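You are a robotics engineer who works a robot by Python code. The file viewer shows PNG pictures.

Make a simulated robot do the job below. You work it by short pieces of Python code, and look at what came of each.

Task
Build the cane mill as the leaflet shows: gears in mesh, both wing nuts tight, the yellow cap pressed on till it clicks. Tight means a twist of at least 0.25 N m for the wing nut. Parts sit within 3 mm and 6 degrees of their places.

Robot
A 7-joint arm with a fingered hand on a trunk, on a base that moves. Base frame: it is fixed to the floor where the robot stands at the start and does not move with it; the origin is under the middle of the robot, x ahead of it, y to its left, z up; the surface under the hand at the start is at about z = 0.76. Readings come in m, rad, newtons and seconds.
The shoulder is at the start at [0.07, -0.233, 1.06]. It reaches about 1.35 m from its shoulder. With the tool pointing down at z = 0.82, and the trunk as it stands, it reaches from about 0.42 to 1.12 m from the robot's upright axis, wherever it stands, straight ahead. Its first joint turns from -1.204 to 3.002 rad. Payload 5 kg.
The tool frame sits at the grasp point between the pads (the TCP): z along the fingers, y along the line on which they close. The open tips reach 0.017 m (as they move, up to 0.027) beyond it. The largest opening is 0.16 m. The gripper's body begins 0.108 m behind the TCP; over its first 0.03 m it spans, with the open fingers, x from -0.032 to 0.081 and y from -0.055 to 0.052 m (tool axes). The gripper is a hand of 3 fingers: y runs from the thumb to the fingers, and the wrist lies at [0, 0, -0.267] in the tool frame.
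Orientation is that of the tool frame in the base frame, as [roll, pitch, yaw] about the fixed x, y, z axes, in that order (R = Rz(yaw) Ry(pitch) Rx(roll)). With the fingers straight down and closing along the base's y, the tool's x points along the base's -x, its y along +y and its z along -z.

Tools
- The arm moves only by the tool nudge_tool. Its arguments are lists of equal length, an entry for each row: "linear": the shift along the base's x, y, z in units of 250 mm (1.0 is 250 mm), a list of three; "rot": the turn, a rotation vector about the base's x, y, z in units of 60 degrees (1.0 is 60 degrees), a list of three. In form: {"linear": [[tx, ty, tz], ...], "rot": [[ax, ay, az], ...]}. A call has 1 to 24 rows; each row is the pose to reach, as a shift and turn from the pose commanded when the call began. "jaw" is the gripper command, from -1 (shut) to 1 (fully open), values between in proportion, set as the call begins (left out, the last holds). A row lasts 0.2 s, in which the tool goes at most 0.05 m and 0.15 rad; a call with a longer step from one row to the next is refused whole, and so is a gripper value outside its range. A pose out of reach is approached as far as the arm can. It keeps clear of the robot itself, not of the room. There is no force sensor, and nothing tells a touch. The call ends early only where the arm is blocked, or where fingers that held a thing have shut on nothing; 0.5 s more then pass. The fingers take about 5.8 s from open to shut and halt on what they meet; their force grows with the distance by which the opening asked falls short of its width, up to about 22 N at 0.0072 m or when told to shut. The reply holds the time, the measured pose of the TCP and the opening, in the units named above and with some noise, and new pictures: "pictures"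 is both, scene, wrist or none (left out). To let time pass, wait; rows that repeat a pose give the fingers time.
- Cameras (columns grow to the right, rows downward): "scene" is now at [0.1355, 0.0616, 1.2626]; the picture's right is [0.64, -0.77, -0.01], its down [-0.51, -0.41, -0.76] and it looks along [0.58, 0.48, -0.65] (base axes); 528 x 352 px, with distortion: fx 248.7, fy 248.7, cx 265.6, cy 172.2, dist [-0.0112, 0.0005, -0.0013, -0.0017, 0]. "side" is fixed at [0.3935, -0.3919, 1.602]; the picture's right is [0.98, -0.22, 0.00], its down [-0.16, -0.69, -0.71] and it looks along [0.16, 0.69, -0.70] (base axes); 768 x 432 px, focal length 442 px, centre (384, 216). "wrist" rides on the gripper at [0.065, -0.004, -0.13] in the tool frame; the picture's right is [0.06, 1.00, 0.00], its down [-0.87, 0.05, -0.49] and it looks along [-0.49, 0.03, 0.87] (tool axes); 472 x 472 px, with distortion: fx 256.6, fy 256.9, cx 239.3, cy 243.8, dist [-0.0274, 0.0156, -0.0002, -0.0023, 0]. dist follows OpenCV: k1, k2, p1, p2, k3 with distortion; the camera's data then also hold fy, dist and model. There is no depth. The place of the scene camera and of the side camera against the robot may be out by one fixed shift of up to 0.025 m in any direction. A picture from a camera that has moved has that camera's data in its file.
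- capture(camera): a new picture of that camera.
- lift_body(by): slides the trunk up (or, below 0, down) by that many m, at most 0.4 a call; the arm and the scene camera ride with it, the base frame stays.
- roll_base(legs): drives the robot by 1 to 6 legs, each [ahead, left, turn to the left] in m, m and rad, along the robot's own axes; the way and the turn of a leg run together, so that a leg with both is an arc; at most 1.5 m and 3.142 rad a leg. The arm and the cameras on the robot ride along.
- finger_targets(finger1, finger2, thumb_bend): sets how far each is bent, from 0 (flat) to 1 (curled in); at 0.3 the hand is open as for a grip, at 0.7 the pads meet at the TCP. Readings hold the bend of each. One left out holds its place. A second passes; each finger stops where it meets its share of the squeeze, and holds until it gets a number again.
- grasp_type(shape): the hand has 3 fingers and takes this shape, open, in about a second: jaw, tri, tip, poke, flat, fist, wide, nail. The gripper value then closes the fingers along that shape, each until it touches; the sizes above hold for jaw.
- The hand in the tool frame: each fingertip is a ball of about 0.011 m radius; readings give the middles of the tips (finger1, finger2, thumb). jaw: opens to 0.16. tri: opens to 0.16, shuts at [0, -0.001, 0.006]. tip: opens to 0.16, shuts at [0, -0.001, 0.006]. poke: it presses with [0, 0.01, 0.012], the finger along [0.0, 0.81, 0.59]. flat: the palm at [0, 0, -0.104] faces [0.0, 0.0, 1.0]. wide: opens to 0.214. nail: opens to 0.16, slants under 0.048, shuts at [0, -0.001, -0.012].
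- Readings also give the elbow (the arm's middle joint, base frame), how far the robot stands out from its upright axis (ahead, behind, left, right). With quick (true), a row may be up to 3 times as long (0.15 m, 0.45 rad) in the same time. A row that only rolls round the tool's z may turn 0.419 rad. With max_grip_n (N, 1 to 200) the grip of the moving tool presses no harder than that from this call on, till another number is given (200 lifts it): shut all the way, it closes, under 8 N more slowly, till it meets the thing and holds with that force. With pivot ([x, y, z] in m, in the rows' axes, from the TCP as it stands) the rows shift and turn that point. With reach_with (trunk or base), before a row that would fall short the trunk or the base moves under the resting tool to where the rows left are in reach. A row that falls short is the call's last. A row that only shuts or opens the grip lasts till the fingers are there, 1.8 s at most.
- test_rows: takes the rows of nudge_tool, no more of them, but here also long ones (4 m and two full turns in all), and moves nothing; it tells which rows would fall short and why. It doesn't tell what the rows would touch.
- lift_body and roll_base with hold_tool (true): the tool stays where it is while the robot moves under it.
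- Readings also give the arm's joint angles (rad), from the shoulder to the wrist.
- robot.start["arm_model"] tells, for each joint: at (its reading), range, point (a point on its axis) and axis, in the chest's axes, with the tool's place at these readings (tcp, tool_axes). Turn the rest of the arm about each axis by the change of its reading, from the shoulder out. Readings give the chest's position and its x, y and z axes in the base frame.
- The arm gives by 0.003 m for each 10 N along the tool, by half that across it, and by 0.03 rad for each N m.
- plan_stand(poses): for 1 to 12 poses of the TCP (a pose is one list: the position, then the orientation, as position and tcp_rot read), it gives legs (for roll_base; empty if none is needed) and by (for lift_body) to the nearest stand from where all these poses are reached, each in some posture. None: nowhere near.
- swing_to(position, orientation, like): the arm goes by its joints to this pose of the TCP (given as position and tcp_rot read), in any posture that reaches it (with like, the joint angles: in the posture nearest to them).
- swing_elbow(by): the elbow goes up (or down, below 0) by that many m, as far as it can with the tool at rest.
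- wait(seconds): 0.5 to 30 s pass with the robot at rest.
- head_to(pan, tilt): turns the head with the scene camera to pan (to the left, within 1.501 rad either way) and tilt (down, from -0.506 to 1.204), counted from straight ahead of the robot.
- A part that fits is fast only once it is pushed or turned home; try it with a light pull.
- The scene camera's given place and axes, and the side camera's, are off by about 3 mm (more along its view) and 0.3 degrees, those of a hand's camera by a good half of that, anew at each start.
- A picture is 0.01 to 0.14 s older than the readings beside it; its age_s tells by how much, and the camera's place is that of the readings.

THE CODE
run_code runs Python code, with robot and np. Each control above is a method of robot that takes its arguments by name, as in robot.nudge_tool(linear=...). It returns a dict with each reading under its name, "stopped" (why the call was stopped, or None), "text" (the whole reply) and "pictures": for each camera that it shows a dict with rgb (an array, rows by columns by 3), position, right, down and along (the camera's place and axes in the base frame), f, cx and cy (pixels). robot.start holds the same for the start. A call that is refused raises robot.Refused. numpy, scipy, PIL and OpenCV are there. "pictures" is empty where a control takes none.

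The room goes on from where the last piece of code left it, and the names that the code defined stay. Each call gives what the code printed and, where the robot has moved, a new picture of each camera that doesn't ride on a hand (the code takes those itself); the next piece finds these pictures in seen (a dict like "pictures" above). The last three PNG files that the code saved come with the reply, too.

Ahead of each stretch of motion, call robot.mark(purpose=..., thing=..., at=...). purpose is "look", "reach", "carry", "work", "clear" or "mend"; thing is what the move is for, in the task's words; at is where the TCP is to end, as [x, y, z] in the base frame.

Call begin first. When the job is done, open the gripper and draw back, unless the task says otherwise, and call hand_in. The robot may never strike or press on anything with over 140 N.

Request:
begin()

```text
The code runs in /workdir/runs/start0.
t: 0.0
position: [0.7837, -0.1658, 1.0104]
tcp_rot: [3.141, -0.002, 3.14]
grip_width: 0.1596
shape: jaw
bend: [0.3, 0.3, 0.3]
fingertips: [[0.0148, 0.0906, 0.0067], [-0.0155, 0.0896, 0.0078], [-0.0004, -0.0917, 0.0047]]
joint angles: [2.271, 0.494, -2.011, 1.642, -1.463, 0.593, 1.044]
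elbow: [0.4685, -0.4659, 1.3745]
trunk travel left (down, up): [-0.45, 0.49]
robot x, y, heading: [0.0023, -0.0012, 0.003]
stands out: [0.848, 0.28, 0.28, 0.57]
chest position: [0.0042, -0.0053, 1.0595]
chest axes: [[1.0, 0.0, -0.0046], [0.0, 1.0, 0.0033], [0.0046, -0.0033, 1.0]]
head pan, tilt: [0.689, 0.712]
at 0 s; pictures: scene, side
```

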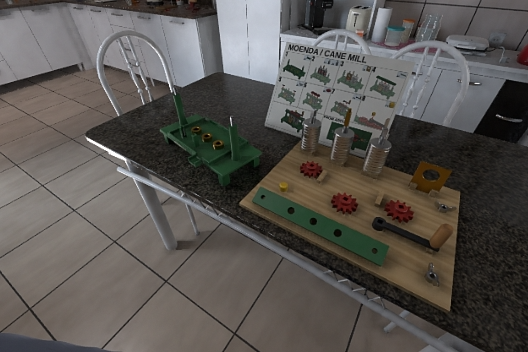

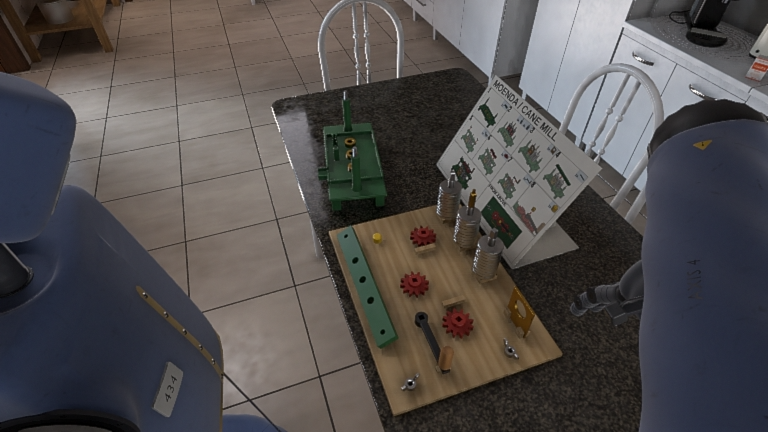

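```python
from PIL import Image
import cv2, json
print(robot.start.keys())
print(robot.start['text'])
print(robot.start['arm_model'])
P=robot.start['pictures']
for k,v in P.items():
    print(k,{a:b for a,b in v.items() if a!='rgb'})
def crop(img,box,s,name):
    im=Image.fromarray(img).crop(box); im=im.resize((int(im.width*s),int(im.height*s)),Image.BICUBIC); im.save(name)
crop(P['scene']['rgb'],(250,20,440,190),6,'a.png')
crop(P['side']['rgb'],(420,60,620,280),5,'b.png')
w=robot.capture(camera='wrist')
print(w.keys())
Image.fromarray(w['pictures']['wrist']['rgb']).resize((944,944),Image.BICUBIC).save('c.png')
```

```text
dict_keys(['stopped', 'text', 't', 'position', 'tcp_rot', 'grip_width', 'shape', 'bend', 'fingertips', 'joint angles', 'elbow', 'trunk travel left (down, up)', 'robot x, y, heading', 'stands out', 'chest position', 'chest axes', 'head pan, tilt', 'pictures', 'arm_model'])
t: 0.0
position: [0.7837, -0.1658, 1.0104]
tcp_rot: [3.141, -0.002, 3.14]
grip_width: 0.1596
shape: jaw
bend: [0.3, 0.3, 0.3]
fingertips: [[0.0148, 0.0906, 0.0067], [-0.0155, 0.0896, 0.0078], [-0.0004, -0.0917, 0.0047]]
joint angles: [2.271, 0.494, -2.011, 1.642, -1.463, 0.593, 1.044]
elbow: [0.4685, -0.4659, 1.3745]
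trunk travel left (down, up): [-0.45, 0.49]
robot x, y, heading: [0.0023, -0.0012, 0.003]
stands out: [0.848, 0.28, 0.28, 0.57]
chest position: [0.0042, -0.0053, 1.0595]
chest axes: [[1.0, 0.0, -0.0046], [0.0, 1.0, 0.0033], [0.0046, -0.0033, 1.0]]
head pan, tilt: [0.689, 0.712]
{'at': [2.27067, 0.49358, -2.01132, 1.64201, -1.46171, 0.59271, 1.04388], 'range': [[-1.15192, 2.96706], [-0.40143, 2.56563], [-2.56563, 2.56563], [0.03491, 2.51327], [-1.46608, 1.46608], [-2.00713, 2.00713], [-3.00197, 3.00197]], 'point': [[0.0652, -0.1418, 0.0013], [0.0652, -0.2297, 0.0016], [0.1782, -0.3092, 0.0979], [0.4647, -0.4647, 0.3209], [0.7263, -0.1291, 0.3038], [0.7725, -0.156, 0.2262], [0.7729, -0.1564, 0.1712]], 'axis': [[0.0, -1.0, 0.0033], [0.6476, -0.0025, -0.762], [0.6711, -0.4718, 0.5719], [-0.4318, 0.3783, 0.8188], [0.7122, -0.414, 0.5669], [0.5031, 0.8642, -0.0009], [0.0081, -0.0058, -1.0]], 'slides': [False, False, False, False, False, False, False], 'tcp': [0.7746, -0.1576, -0.0405], 'tool_axes': [[-1.0, 0.0002, -0.0081], [0.0003, 1.0, -0.0058], [0.0081, -0.0058, -1.0]]}
scene {'position': array([0.1355, 0.0616, 1.2626]), 'right': array([ 0.6362, -0.7715, -0.0054]), 'down': array([-0.5076, -0.4132, -0.756 ]), 'along': array([ 0.581 ,  0.4838, -0.6545]), 'f': 248.7, 'cx': 265.6, 'cy': 172.2, 'fy': 248.7, 'dist': array([-0.0112,  0.0005, -0.0013, -0.0017,  0.    ]), 'model': 'radial', 'age_s': 0.039}
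wrist {'position': array([ 0.7189, -0.1694,  1.1388]), 'right': array([-6.29e-02,  9.98e-01,  9.00e-04]), 'down': array([0.8699, 0.0544, 0.4902]), 'along': array([ 0.4892,  0.0317, -0.8716]), 'f': 256.6, 'cx': 239.3, 'cy': 243.8, 'fy': 256.9, 'dist': array([-0.0274,  0.0156, -0.0002, -0.0023,  0.    ]), 'model': 'radial', 'age_s': 0.036}
side {'position': array([ 0.3935, -0.3919,  1.602 ]), 'right': array([ 0.9753, -0.2208,  0.    ]), 'down': array([-0.1556, -0.6869, -0.7099]), 'along': array([ 0.1568,  0.6923, -0.7043]), 'f': 442.5, 'cx': 384.0, 'cy': 216.0, 'age_s': 0.026}
dict_keys(['stopped', 'text', 'taken', 'pictures'])
at 0 s; pictures: a.png, b.png, c.png
```

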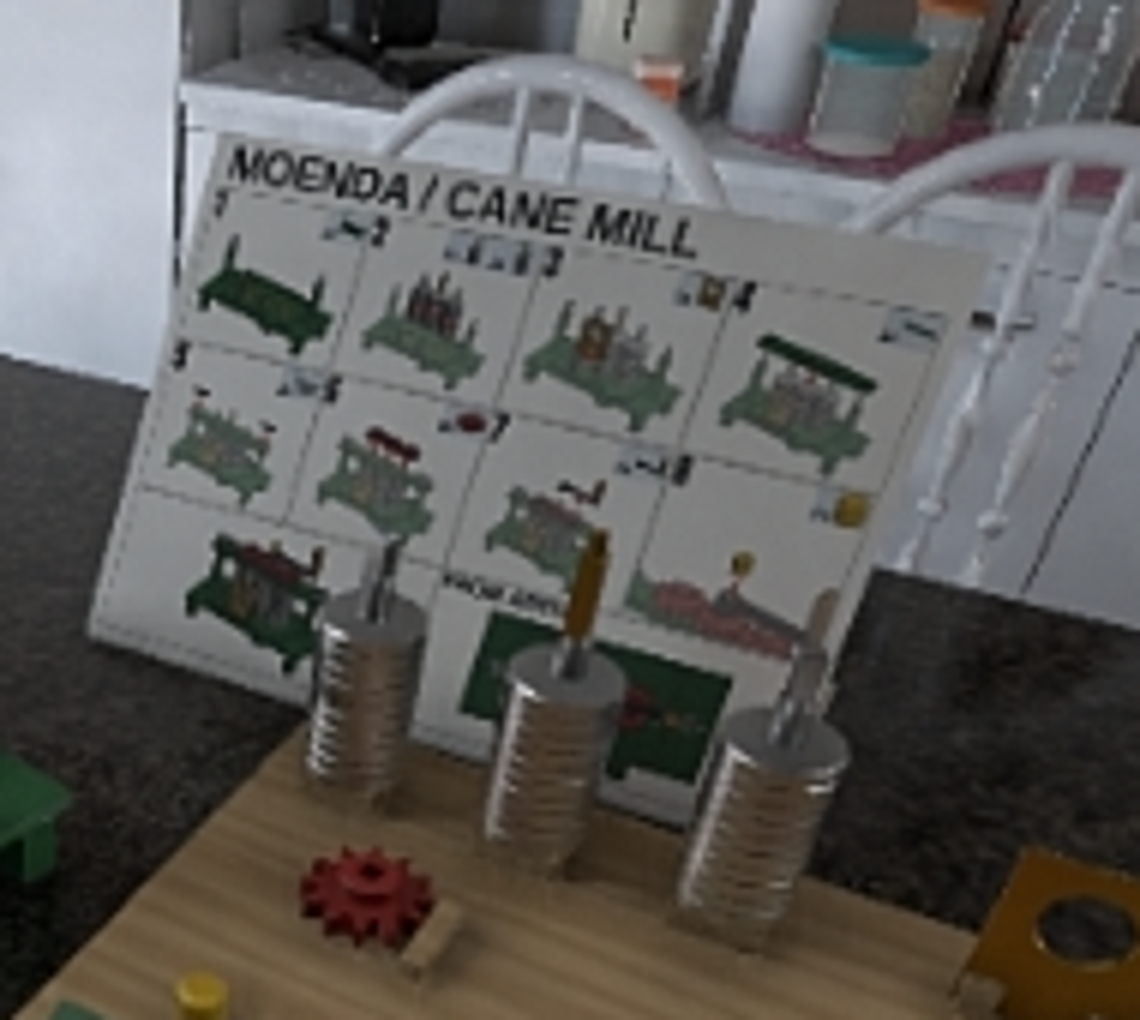

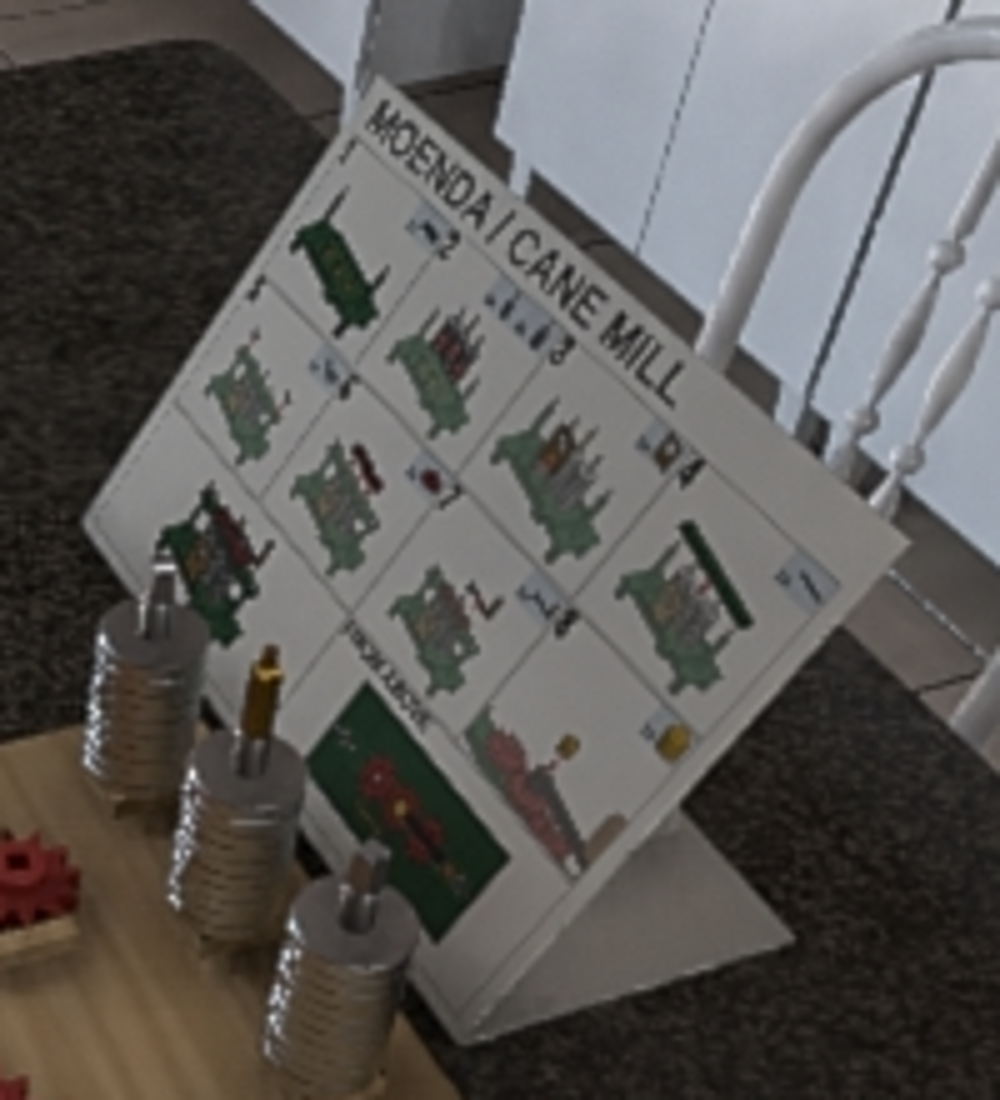

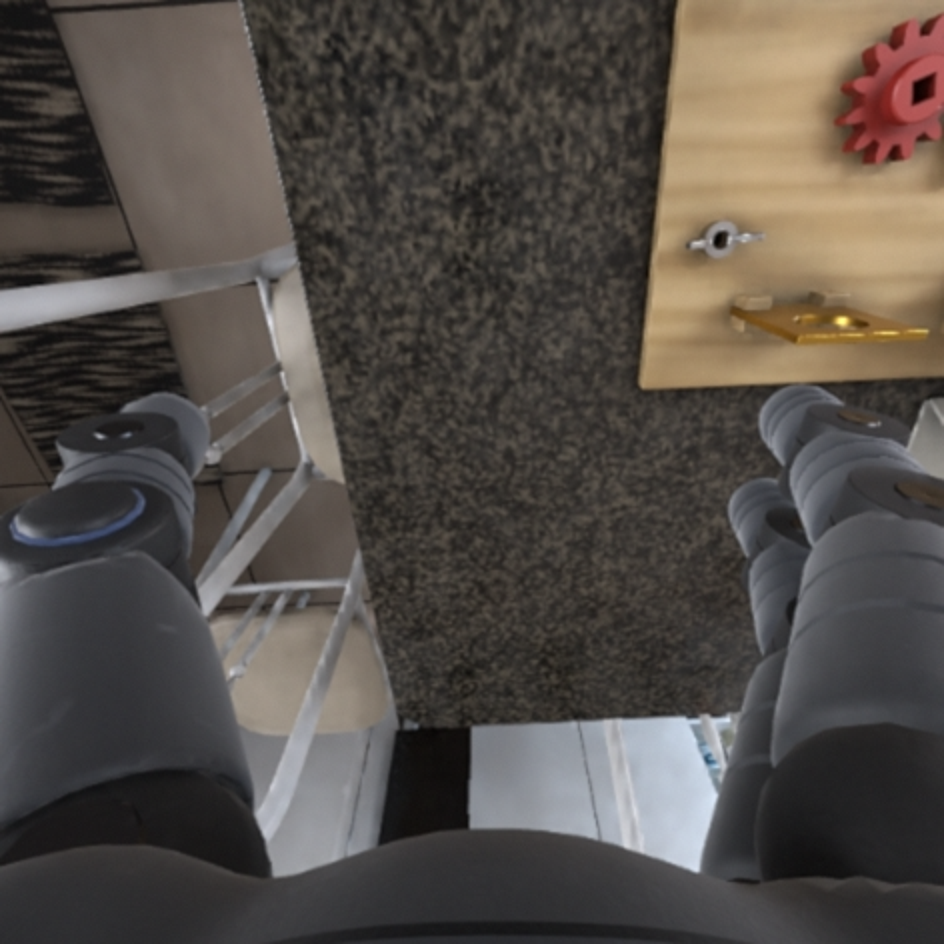

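```python
def cap(cam,n=1):
    ims=[]
    for i in range(n):
        p=robot.capture(camera=cam)['pictures'][cam]; ims.append(p['rgb'].astype(np.float32))
    p=dict(p); p['rgb']=np.clip(np.mean(ims,0)+.5,0,255).astype(np.uint8); p['fl']=np.mean(ims,0); return p
import time
t0=time.time()
S0=cap('scene',8); D0=cap('side',8); W0=cap('wrist',4)
print(time.time()-t0, robot.capture(camera='side')['text'])
from PIL import ImageDraw
def crop(img,box,s,name,gam=1.0,grid=10,pts=None,lines=None):
    if isinstance(img,dict): img=img['rgb']
    a=(255*(img/255.)**gam).astype(np.uint8)
    im=Image.fromarray(a).crop(box); im=im.resize((int(im.width*s),int(im.height*s)),Image.BICUBIC)
    d=ImageDraw.Draw(im)
    if grid:
        for x in range((box[0]//grid+1)*grid,box[2],grid):
            X=(x-box[0]+.5)*s; d.line([(X,0),(X,8)],fill=(255,255,0)); d.text((X+2,8),str(x),fill=(255,255,0))
        for y in range((box[1]//grid+1)*grid,box[3],grid):
            Y=(y-box[1]+.5)*s; d.line([(0,Y),(8,Y)],fill=(255,255,0)); d.text((10,Y-5),str(y),fill=(255,255,0))
    if pts is not None:
        for p in pts:
            X=(p[0]-box[0]+.5)*s;Y=(p[1]-box[1]+.5)*s
            d.line([(X-5,Y),(X+5,Y)],fill=(0,255,255));d.line([(X,Y-5),(X,Y+5)],fill=(0,255,255))
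    if lines is not None:
        for L in lines:
            d.line([((p[0]-box[0]+.5)*s,(p[1]-box[1]+.5)*s) for p in L],fill=(0,255,255))
    im.save(name)
crop(D0,(300,80,410,220),8,'a.png',.7)
crop(S0,(150,75,280,195),9,'b.png',.7)
crop(D0,(320,160,570,420),4.5,'c.png',.7,20)
```

```text
5.011635065078735 taken
at 0 s; pictures: a.png, b.png, c.png
```

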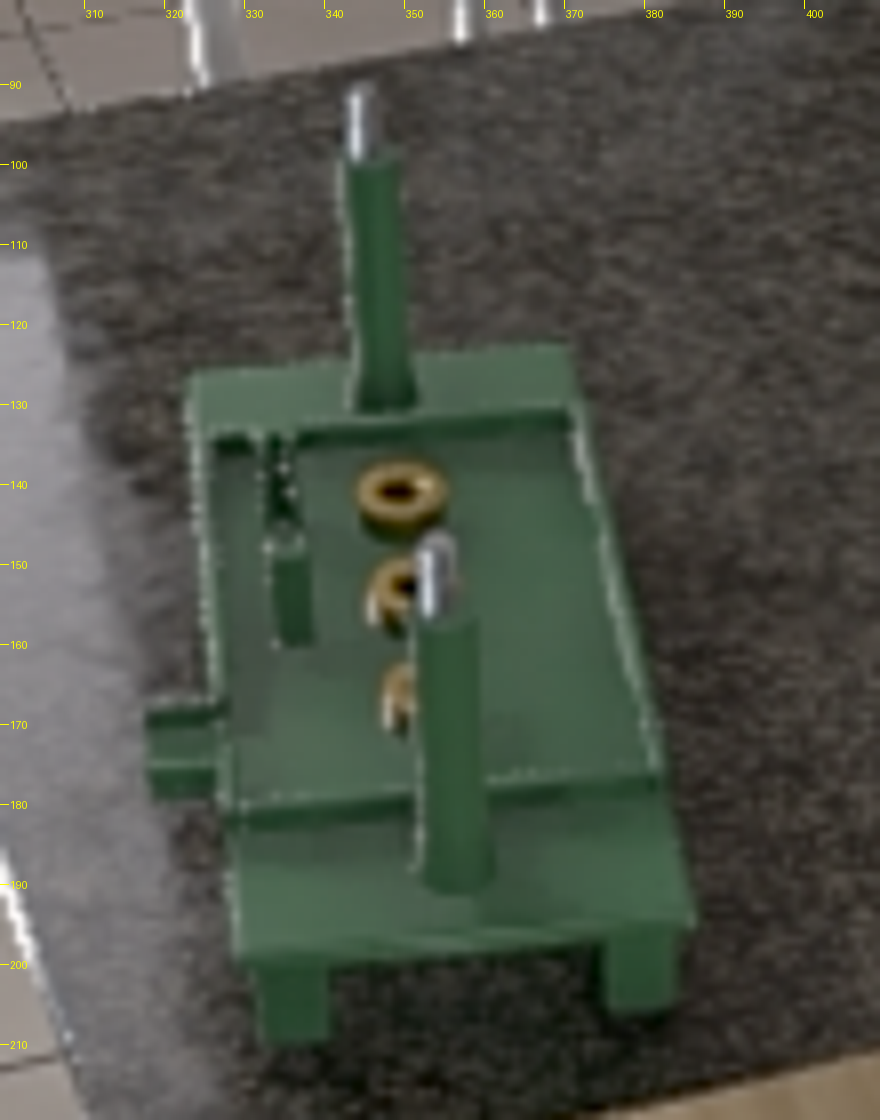

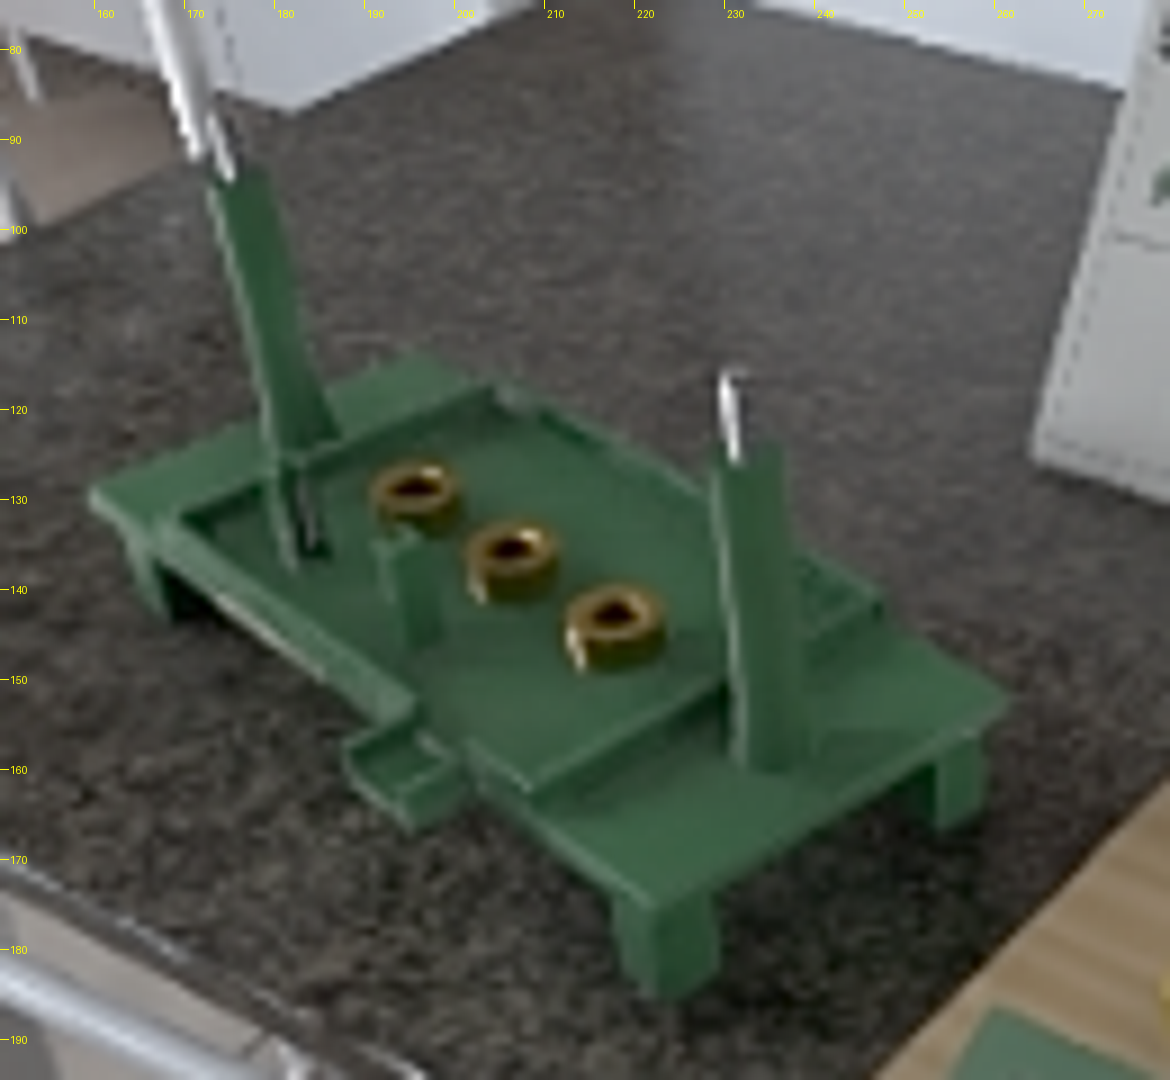

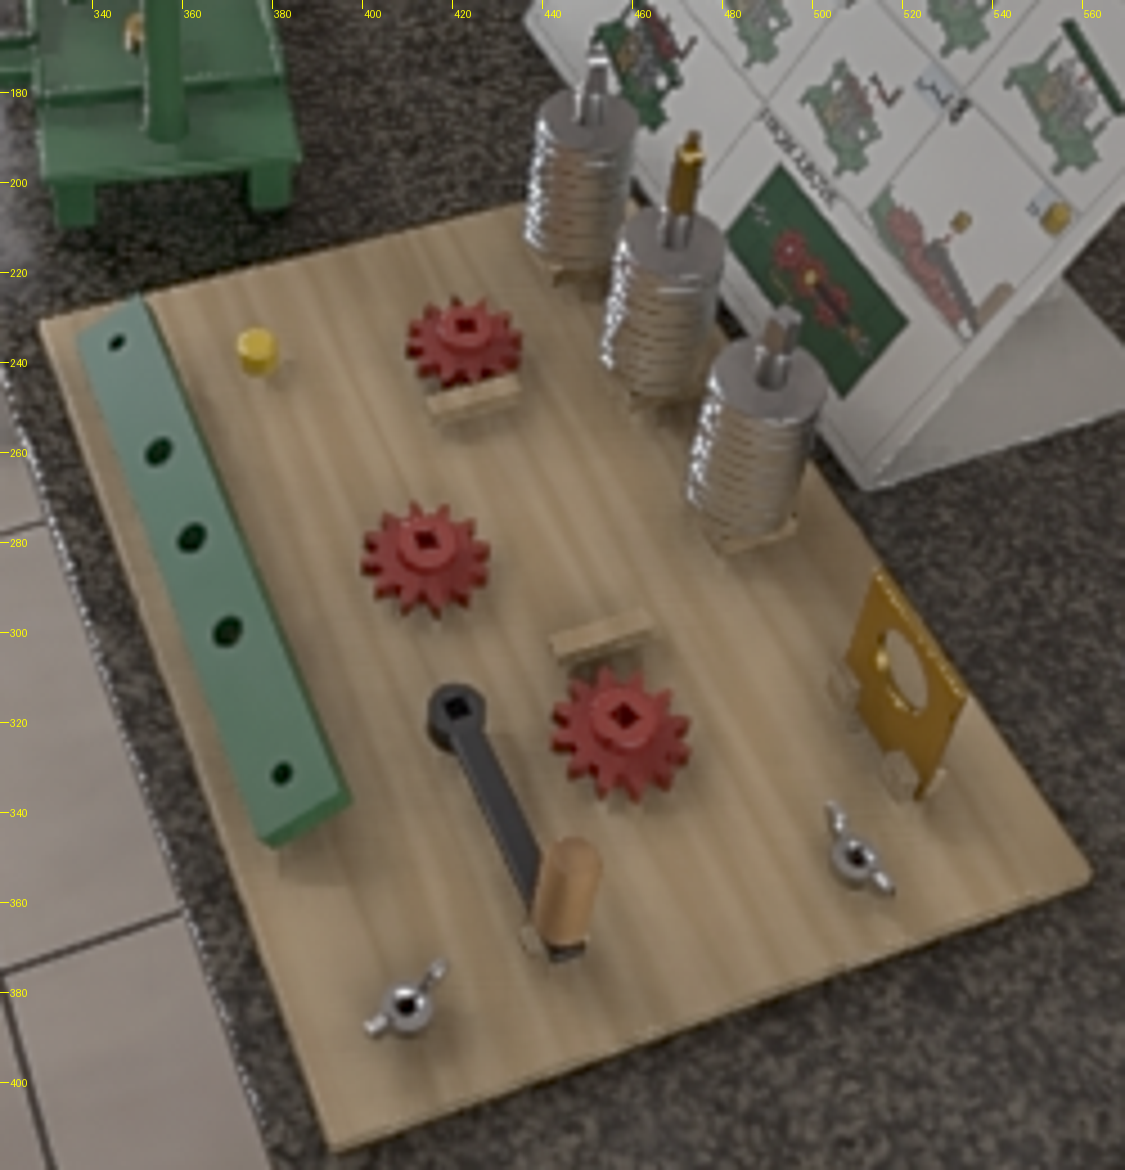

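```python
from scipy.spatial.transform import Rotation as Rot
from scipy.optimize import least_squares
def Kd(p):
    return np.array([[p['f'],0,p['cx']],[0,p.get('fy',p['f']),p['cy']],[0,0,1.]]), np.array(p.get('dist',np.zeros(5)),float)
def Rc(p):
    M=np.array([p['right'],p['down'],p['along']],float).T
    U,_,V=np.linalg.svd(M); return U@V
def ray(p,uv):
    K,d=Kd(p); x=cv2.undistortPoints(np.array([[uv]],float),K,d)[0,0]
    v=Rc(p)@np.array([x[0],x[1],1]); return np.array(p['position'],float),v/np.linalg.norm(v)
def onz(p,uv,z):
    o,v=ray(p,uv); return o+v*(z-o[2])/v[2]
def proj(p,X):
    X=np.atleast_2d(np.array(X,float)); K,d=Kd(p); Xc=(X-p['position'])@Rc(p)
    return cv2.projectPoints(Xc,np.zeros(3),np.zeros(3),K,d)[0][:,0]
def tri(*obs):
    A=np.zeros((3,3));b=np.zeros(3)
    rs=[ray(p,uv) for p,uv in obs]
    for o,v in rs:
        M=np.eye(3)-np.outer(v,v);A+=M;b+=M@o
    X=np.linalg.solve(A,b)
    return X,[round(float(np.linalg.norm(np.cross(X-o,v))),4) for o,v in rs]
np.set_printoptions(precision=4,suppress=True,linewidth=160)
crop(S0,(235,100,470,320),5,'a.png',.7,20)
# rectify the leaflet
def rect(p,quad,name,W=1200,H=1000):
    M=cv2.getPerspectiveTransform(np.float32(quad),np.float32([[0,0],[W,0],[W,H],[0,H]]))
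    o=cv2.warpPerspective(p['rgb'],M,(W,H),flags=cv2.INTER_CUBIC)
    o=np.clip(o*1.5,0,255).astype(np.uint8)
    Image.fromarray(o).save(name)
rect(S0,[(286,42),(415,62),(378,163),(264.5,126)],'b.png')
rect(D0,[(495,74),(601,168),(513,268),(436,164)],'c.png')
for n,a,b in [('bushL',(195.5,129),(349.3,141)),('bushM',(206.2,136),(350.8,153)),('studL',(173.5,88),(344.5,90.5)),('studR',(231,116),(354,147)),
  ('board',(239,205),(328.3,231)),('board2',(450,309),(393,413))]:
    print(n,tri((S0,a),(D0,b)))
```

```text
bushL (array([0.5329, 0.6881, 0.839 ]), [0.0004, 0.0004])
bushM (array([0.5272, 0.6284, 0.8393]), [0.0002, 0.0002])
studL (array([0.5404, 0.7746, 0.9533]), [0.0016, 0.0016])
studR (array([0.5183, 0.4927, 0.9578]), [0.0004, 0.0004])
board (array([0.4251, 0.3947, 0.7764]), [0.0026, 0.0026])
board2 (array([ 0.4802, -0.0845,  0.7821]), [0.0005, 0.0005])
at 0 s; pictures: a.png, b.png, c.png
```

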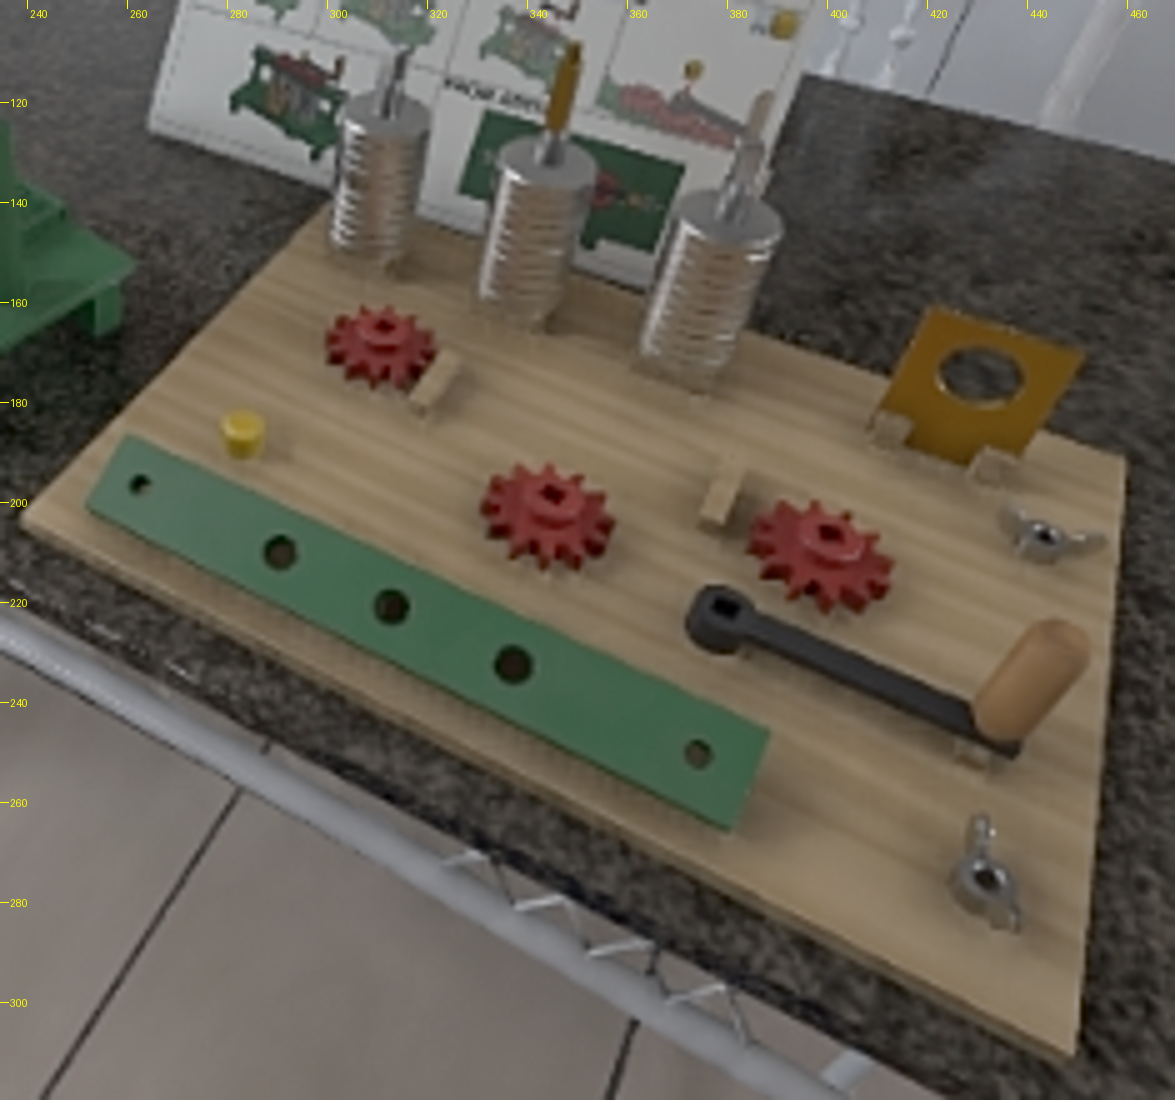

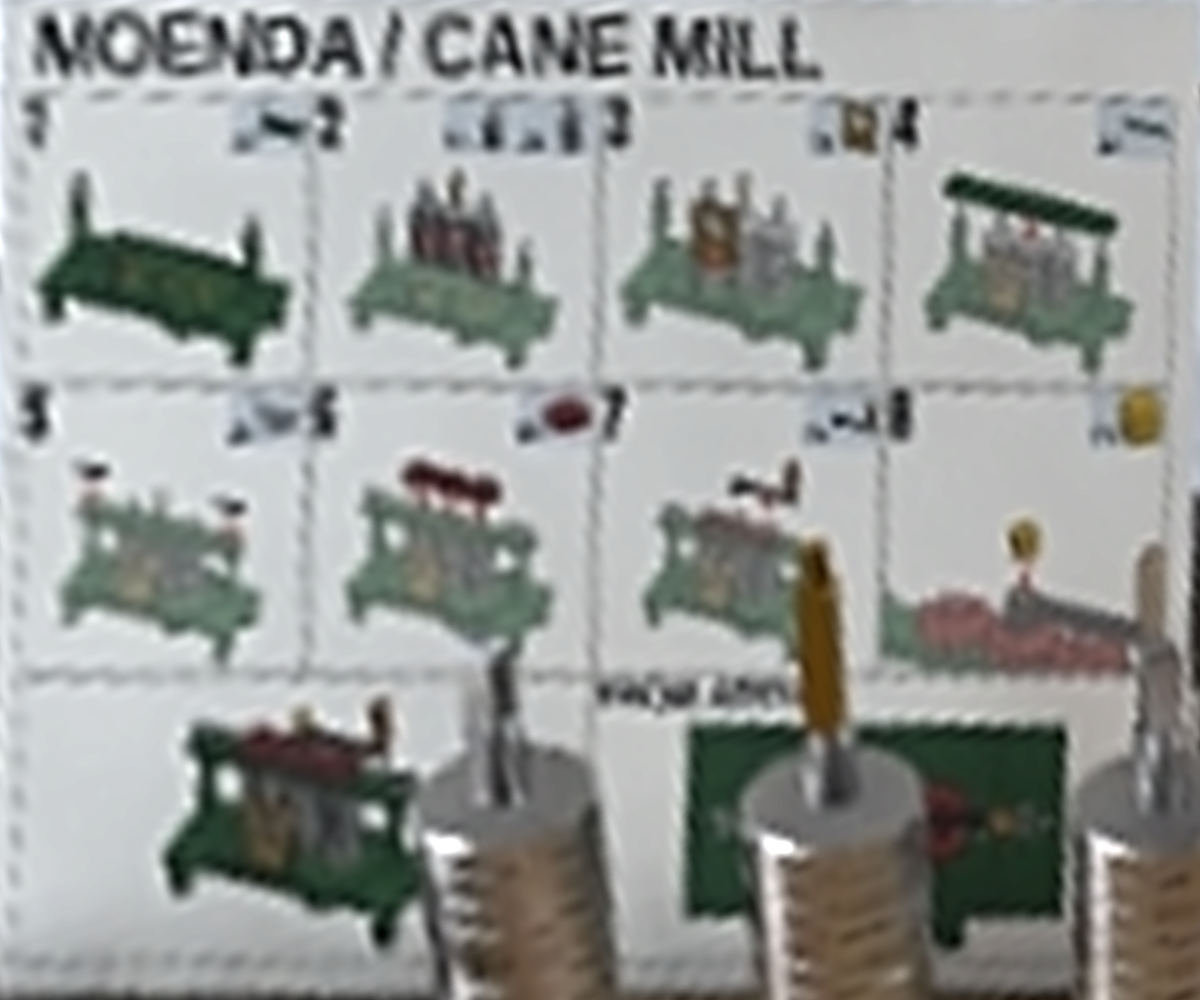

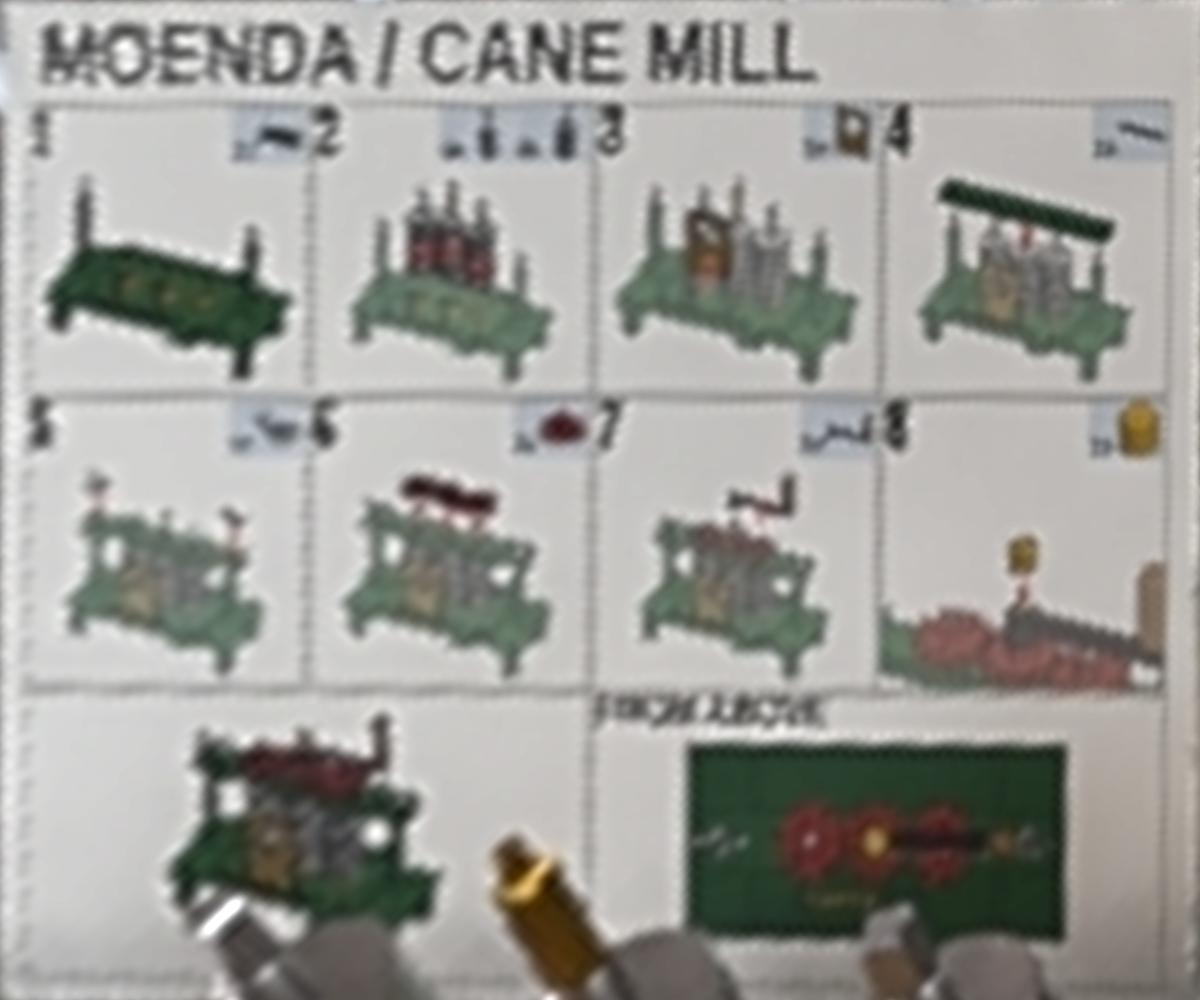

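```python
def sc(x,y): return (235+x/5-.5,100+y/5-.5)
def sd(x,y): return (320+x/4.5-.5,160+y/4.5-.5)
pairs={'gearA':(sc(384,326),sd(466,325)),'gearB':(sc(552,494),sd(427,540)),'gearC':(sc(829,533),sd(624,715)),
'cap':(sc(243,425),sd(256,342)),'crankhole':(sc(725,605),sd(457,707)),'handle':(sc(1060,640),sd(577,857)),
'nut1':(sc(987,877),sd(406,1005)),'nut2':(sc(1045,537),sd(856,857)),
'h1':(sc(140,484),sd(117,342)),'h2':(sc(280,552),sd(159,451)),'h3':(sc(391,606),sd(192,538)),'h4':(sc(513,664),sd(228,631)),'h5':(sc(698,753),sd(282,773)),
'barc1':(sc(770,733),sd(350,790)),'barc2':(sc(729,826),sd(263,833)),'barc3':(sc(86,503),sd(76,338)),'barc4':(sc(126,435),sd(139,295)),
'plateTL':(sc(932,308),sd(880,572)),'plateTR':(sc(1085,353),sd(965,694)),
'boardFR':(sc(1126,458),sd(1092,872)),'boardNR':(sc(1076,1045),sd(333,1142)),
'rolL':(sc(398,52),sd(598,55)),'rolM':(sc(574,44),sd(694,135)),'rolR':(sc(752,145),sd(784,317)),
'rolLtop':(sc(387,112),sd(589,115)),'rolMtop':(sc(547,163),sd(674,238)),'rolRtop':(sc(729,217),sd(768,380))}
for n,(a,b) in pairs.items(): print(n,*tri((S0,a),(D0,b)))
wp={'gearC':(923/2-.5,90/2-.5),'nut2':(720/2-.5,240/2-.5),'plateTL':(925/2-.5,333/2-.5),'plateTR':(797/2-.5,338/2-.5),'boardFR':(641/2-.5,388/2-.5)}
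for n,c in wp.items():
    print(n,'S+W',*tri((S0,pairs[n][0]),(W0,c)),'D+W',*tri((D0,pairs[n][1]),(W0,c)))
```

```text
gearA [0.6536 0.3188 0.8028] [0.0003, 0.0003]
gearB [0.5936 0.1828 0.8014] [0.0001, 0.0001]
gearC [0.6554 0.0655 0.8014] [0.0001, 0.0001]
cap [0.5391 0.3364 0.7974] [0.0, 0.0]
crankhole [0.5822 0.0889 0.7984] [0.0003, 0.0003]
handle [ 0.5962 -0.0248  0.8549] [0.0009, 0.0009]
nut1 [ 0.5228 -0.0407  0.7905] [0.0001, 0.0001]
nut2 [ 0.7349 -0.0197  0.7896] [0.0006, 0.0006]
h1 [0.464  0.3457 0.8059] [0.0003, 0.0003]
h2 [0.4729 0.2658 0.8051] [0.0001, 0.0001]
h3 [0.4792 0.2078 0.8042] [0.0001, 0.0001]
h4 [0.4856 0.1494 0.8046] [0.0001, 0.0001]
h5 [0.494  0.0692 0.8045] [0.0002, 0.0002]
barc1 [0.5202 0.0503 0.8088] [0.0017, 0.0017]
barc2 [0.4799 0.0476 0.7924] [0.0013, 0.0013]
barc3 [0.4436 0.3643 0.7954] [0.0009, 0.0009]
barc4 [0.4805 0.3692 0.8144] [0.0003, 0.0003]
plateTL [0.7713 0.0725 0.8675] [0.0004, 0.0004]
plateTR [0.7788 0.0042 0.8689] [0.0005, 0.0005]
boardFR [ 0.8398 -0.0444  0.7786] [0.0001, 0.0001]
boardNR [ 0.4813 -0.0845  0.7809] [0.0009, 0.0009]
rolL [0.736  0.3778 0.9284] [0.0023, 0.0023]
rolM [0.7481 0.2794 0.9571] [0.0002, 0.0002]
rolR [0.7585 0.1792 0.9284] [0.0001, 0.0001]
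rolLtop [0.7358 0.379  0.8873] [0.0008, 0.0008]
rolMtop [0.7483 0.2799 0.8845] [0.001, 0.001]
rolRtop [0.7579 0.1782 0.8851] [0.0002, 0.0002]
gearC S+W [0.6528 0.0641 0.8023] [0.0016, 0.0016] D+W [0.6532 0.061  0.8068] [0.0014, 0.0014]
nut2 S+W [ 0.7296 -0.0198  0.793 ] [0.0005, 0.0005] D+W [ 0.729  -0.0257  0.8047] [0.0004, 0.0004]
plateTL S+W [0.764  0.0704 0.8694] [0.0026, 0.0026] D+W [0.7627 0.0617 0.88  ] [0.0032, 0.0032]
plateTR S+W [0.7707 0.0025 0.8712] [0.0028, 0.0028] D+W [ 0.7665 -0.0097  0.8904] [0.0025, 0.0025]
boardFR S+W [ 0.829  -0.0444  0.7847] [0.0018, 0.0018] D+W [ 0.8179 -0.0596  0.8187] [0.0016, 0.0016]
at 0 s; pictures: none, as the robot has not moved
```

```python
XSD={n:tri((S0,a),(D0,b))[0] for n,(a,b) in pairs.items()}
def res(t): return np.concatenate([proj(W0,XSD[n]+t)[0]-np.array(c) for n,c in wp.items()])
r=least_squares(res,np.zeros(3)); print(r.x,r.fun)
crop(W0,(310,0,472,210),6,'a.png',1,10)
crop(D0,(430,160,510,290),9,'b.png',.7,10)
crop(S0,(295,100,400,190),11,'c.png',.7,10)
dn=[3.1416,0,3.1416]
for yaw in [180,90,-90,0,135,-135]:
    poses=[[0.52,0.69,0.92],[0.53,0.77,0.97],[0.52,0.63,1.05],[0.74,0.38,0.87],[0.52,-0.04,0.79],[0.77,0.04,0.86],[0.47,0.2,0.79]]
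    print(yaw,robot.plan_stand(poses=[p+[3.1416,0,np.radians(yaw)] for p in poses])['text'])
```

```text
[-0.006   0.0054 -0.0116] [ 0.0952 -0.4894 -0.1955 -0.8335 -1.2784  0.2648  0.8828  0.7704  0.631   0.2393]
180 legs: [[-0.075, 0.375, 0.0]]
by: 0.0
90 legs: [[0.0, 0.525, 0.0]]
by: 0.0
-90 legs: [[-0.075, 0.375, 0.0]]
by: 0.0
0 legs: [[-0.075, 0.375, 0.0]]
by: 0.0
135 legs: [[-0.075, 0.375, 0.0]]
by: 0.0
-135 legs: [[-0.075, 0.375, 0.0]]
by: 0.0
at 0 s; pictures: scene, side, a.png, b.png, c.png
```

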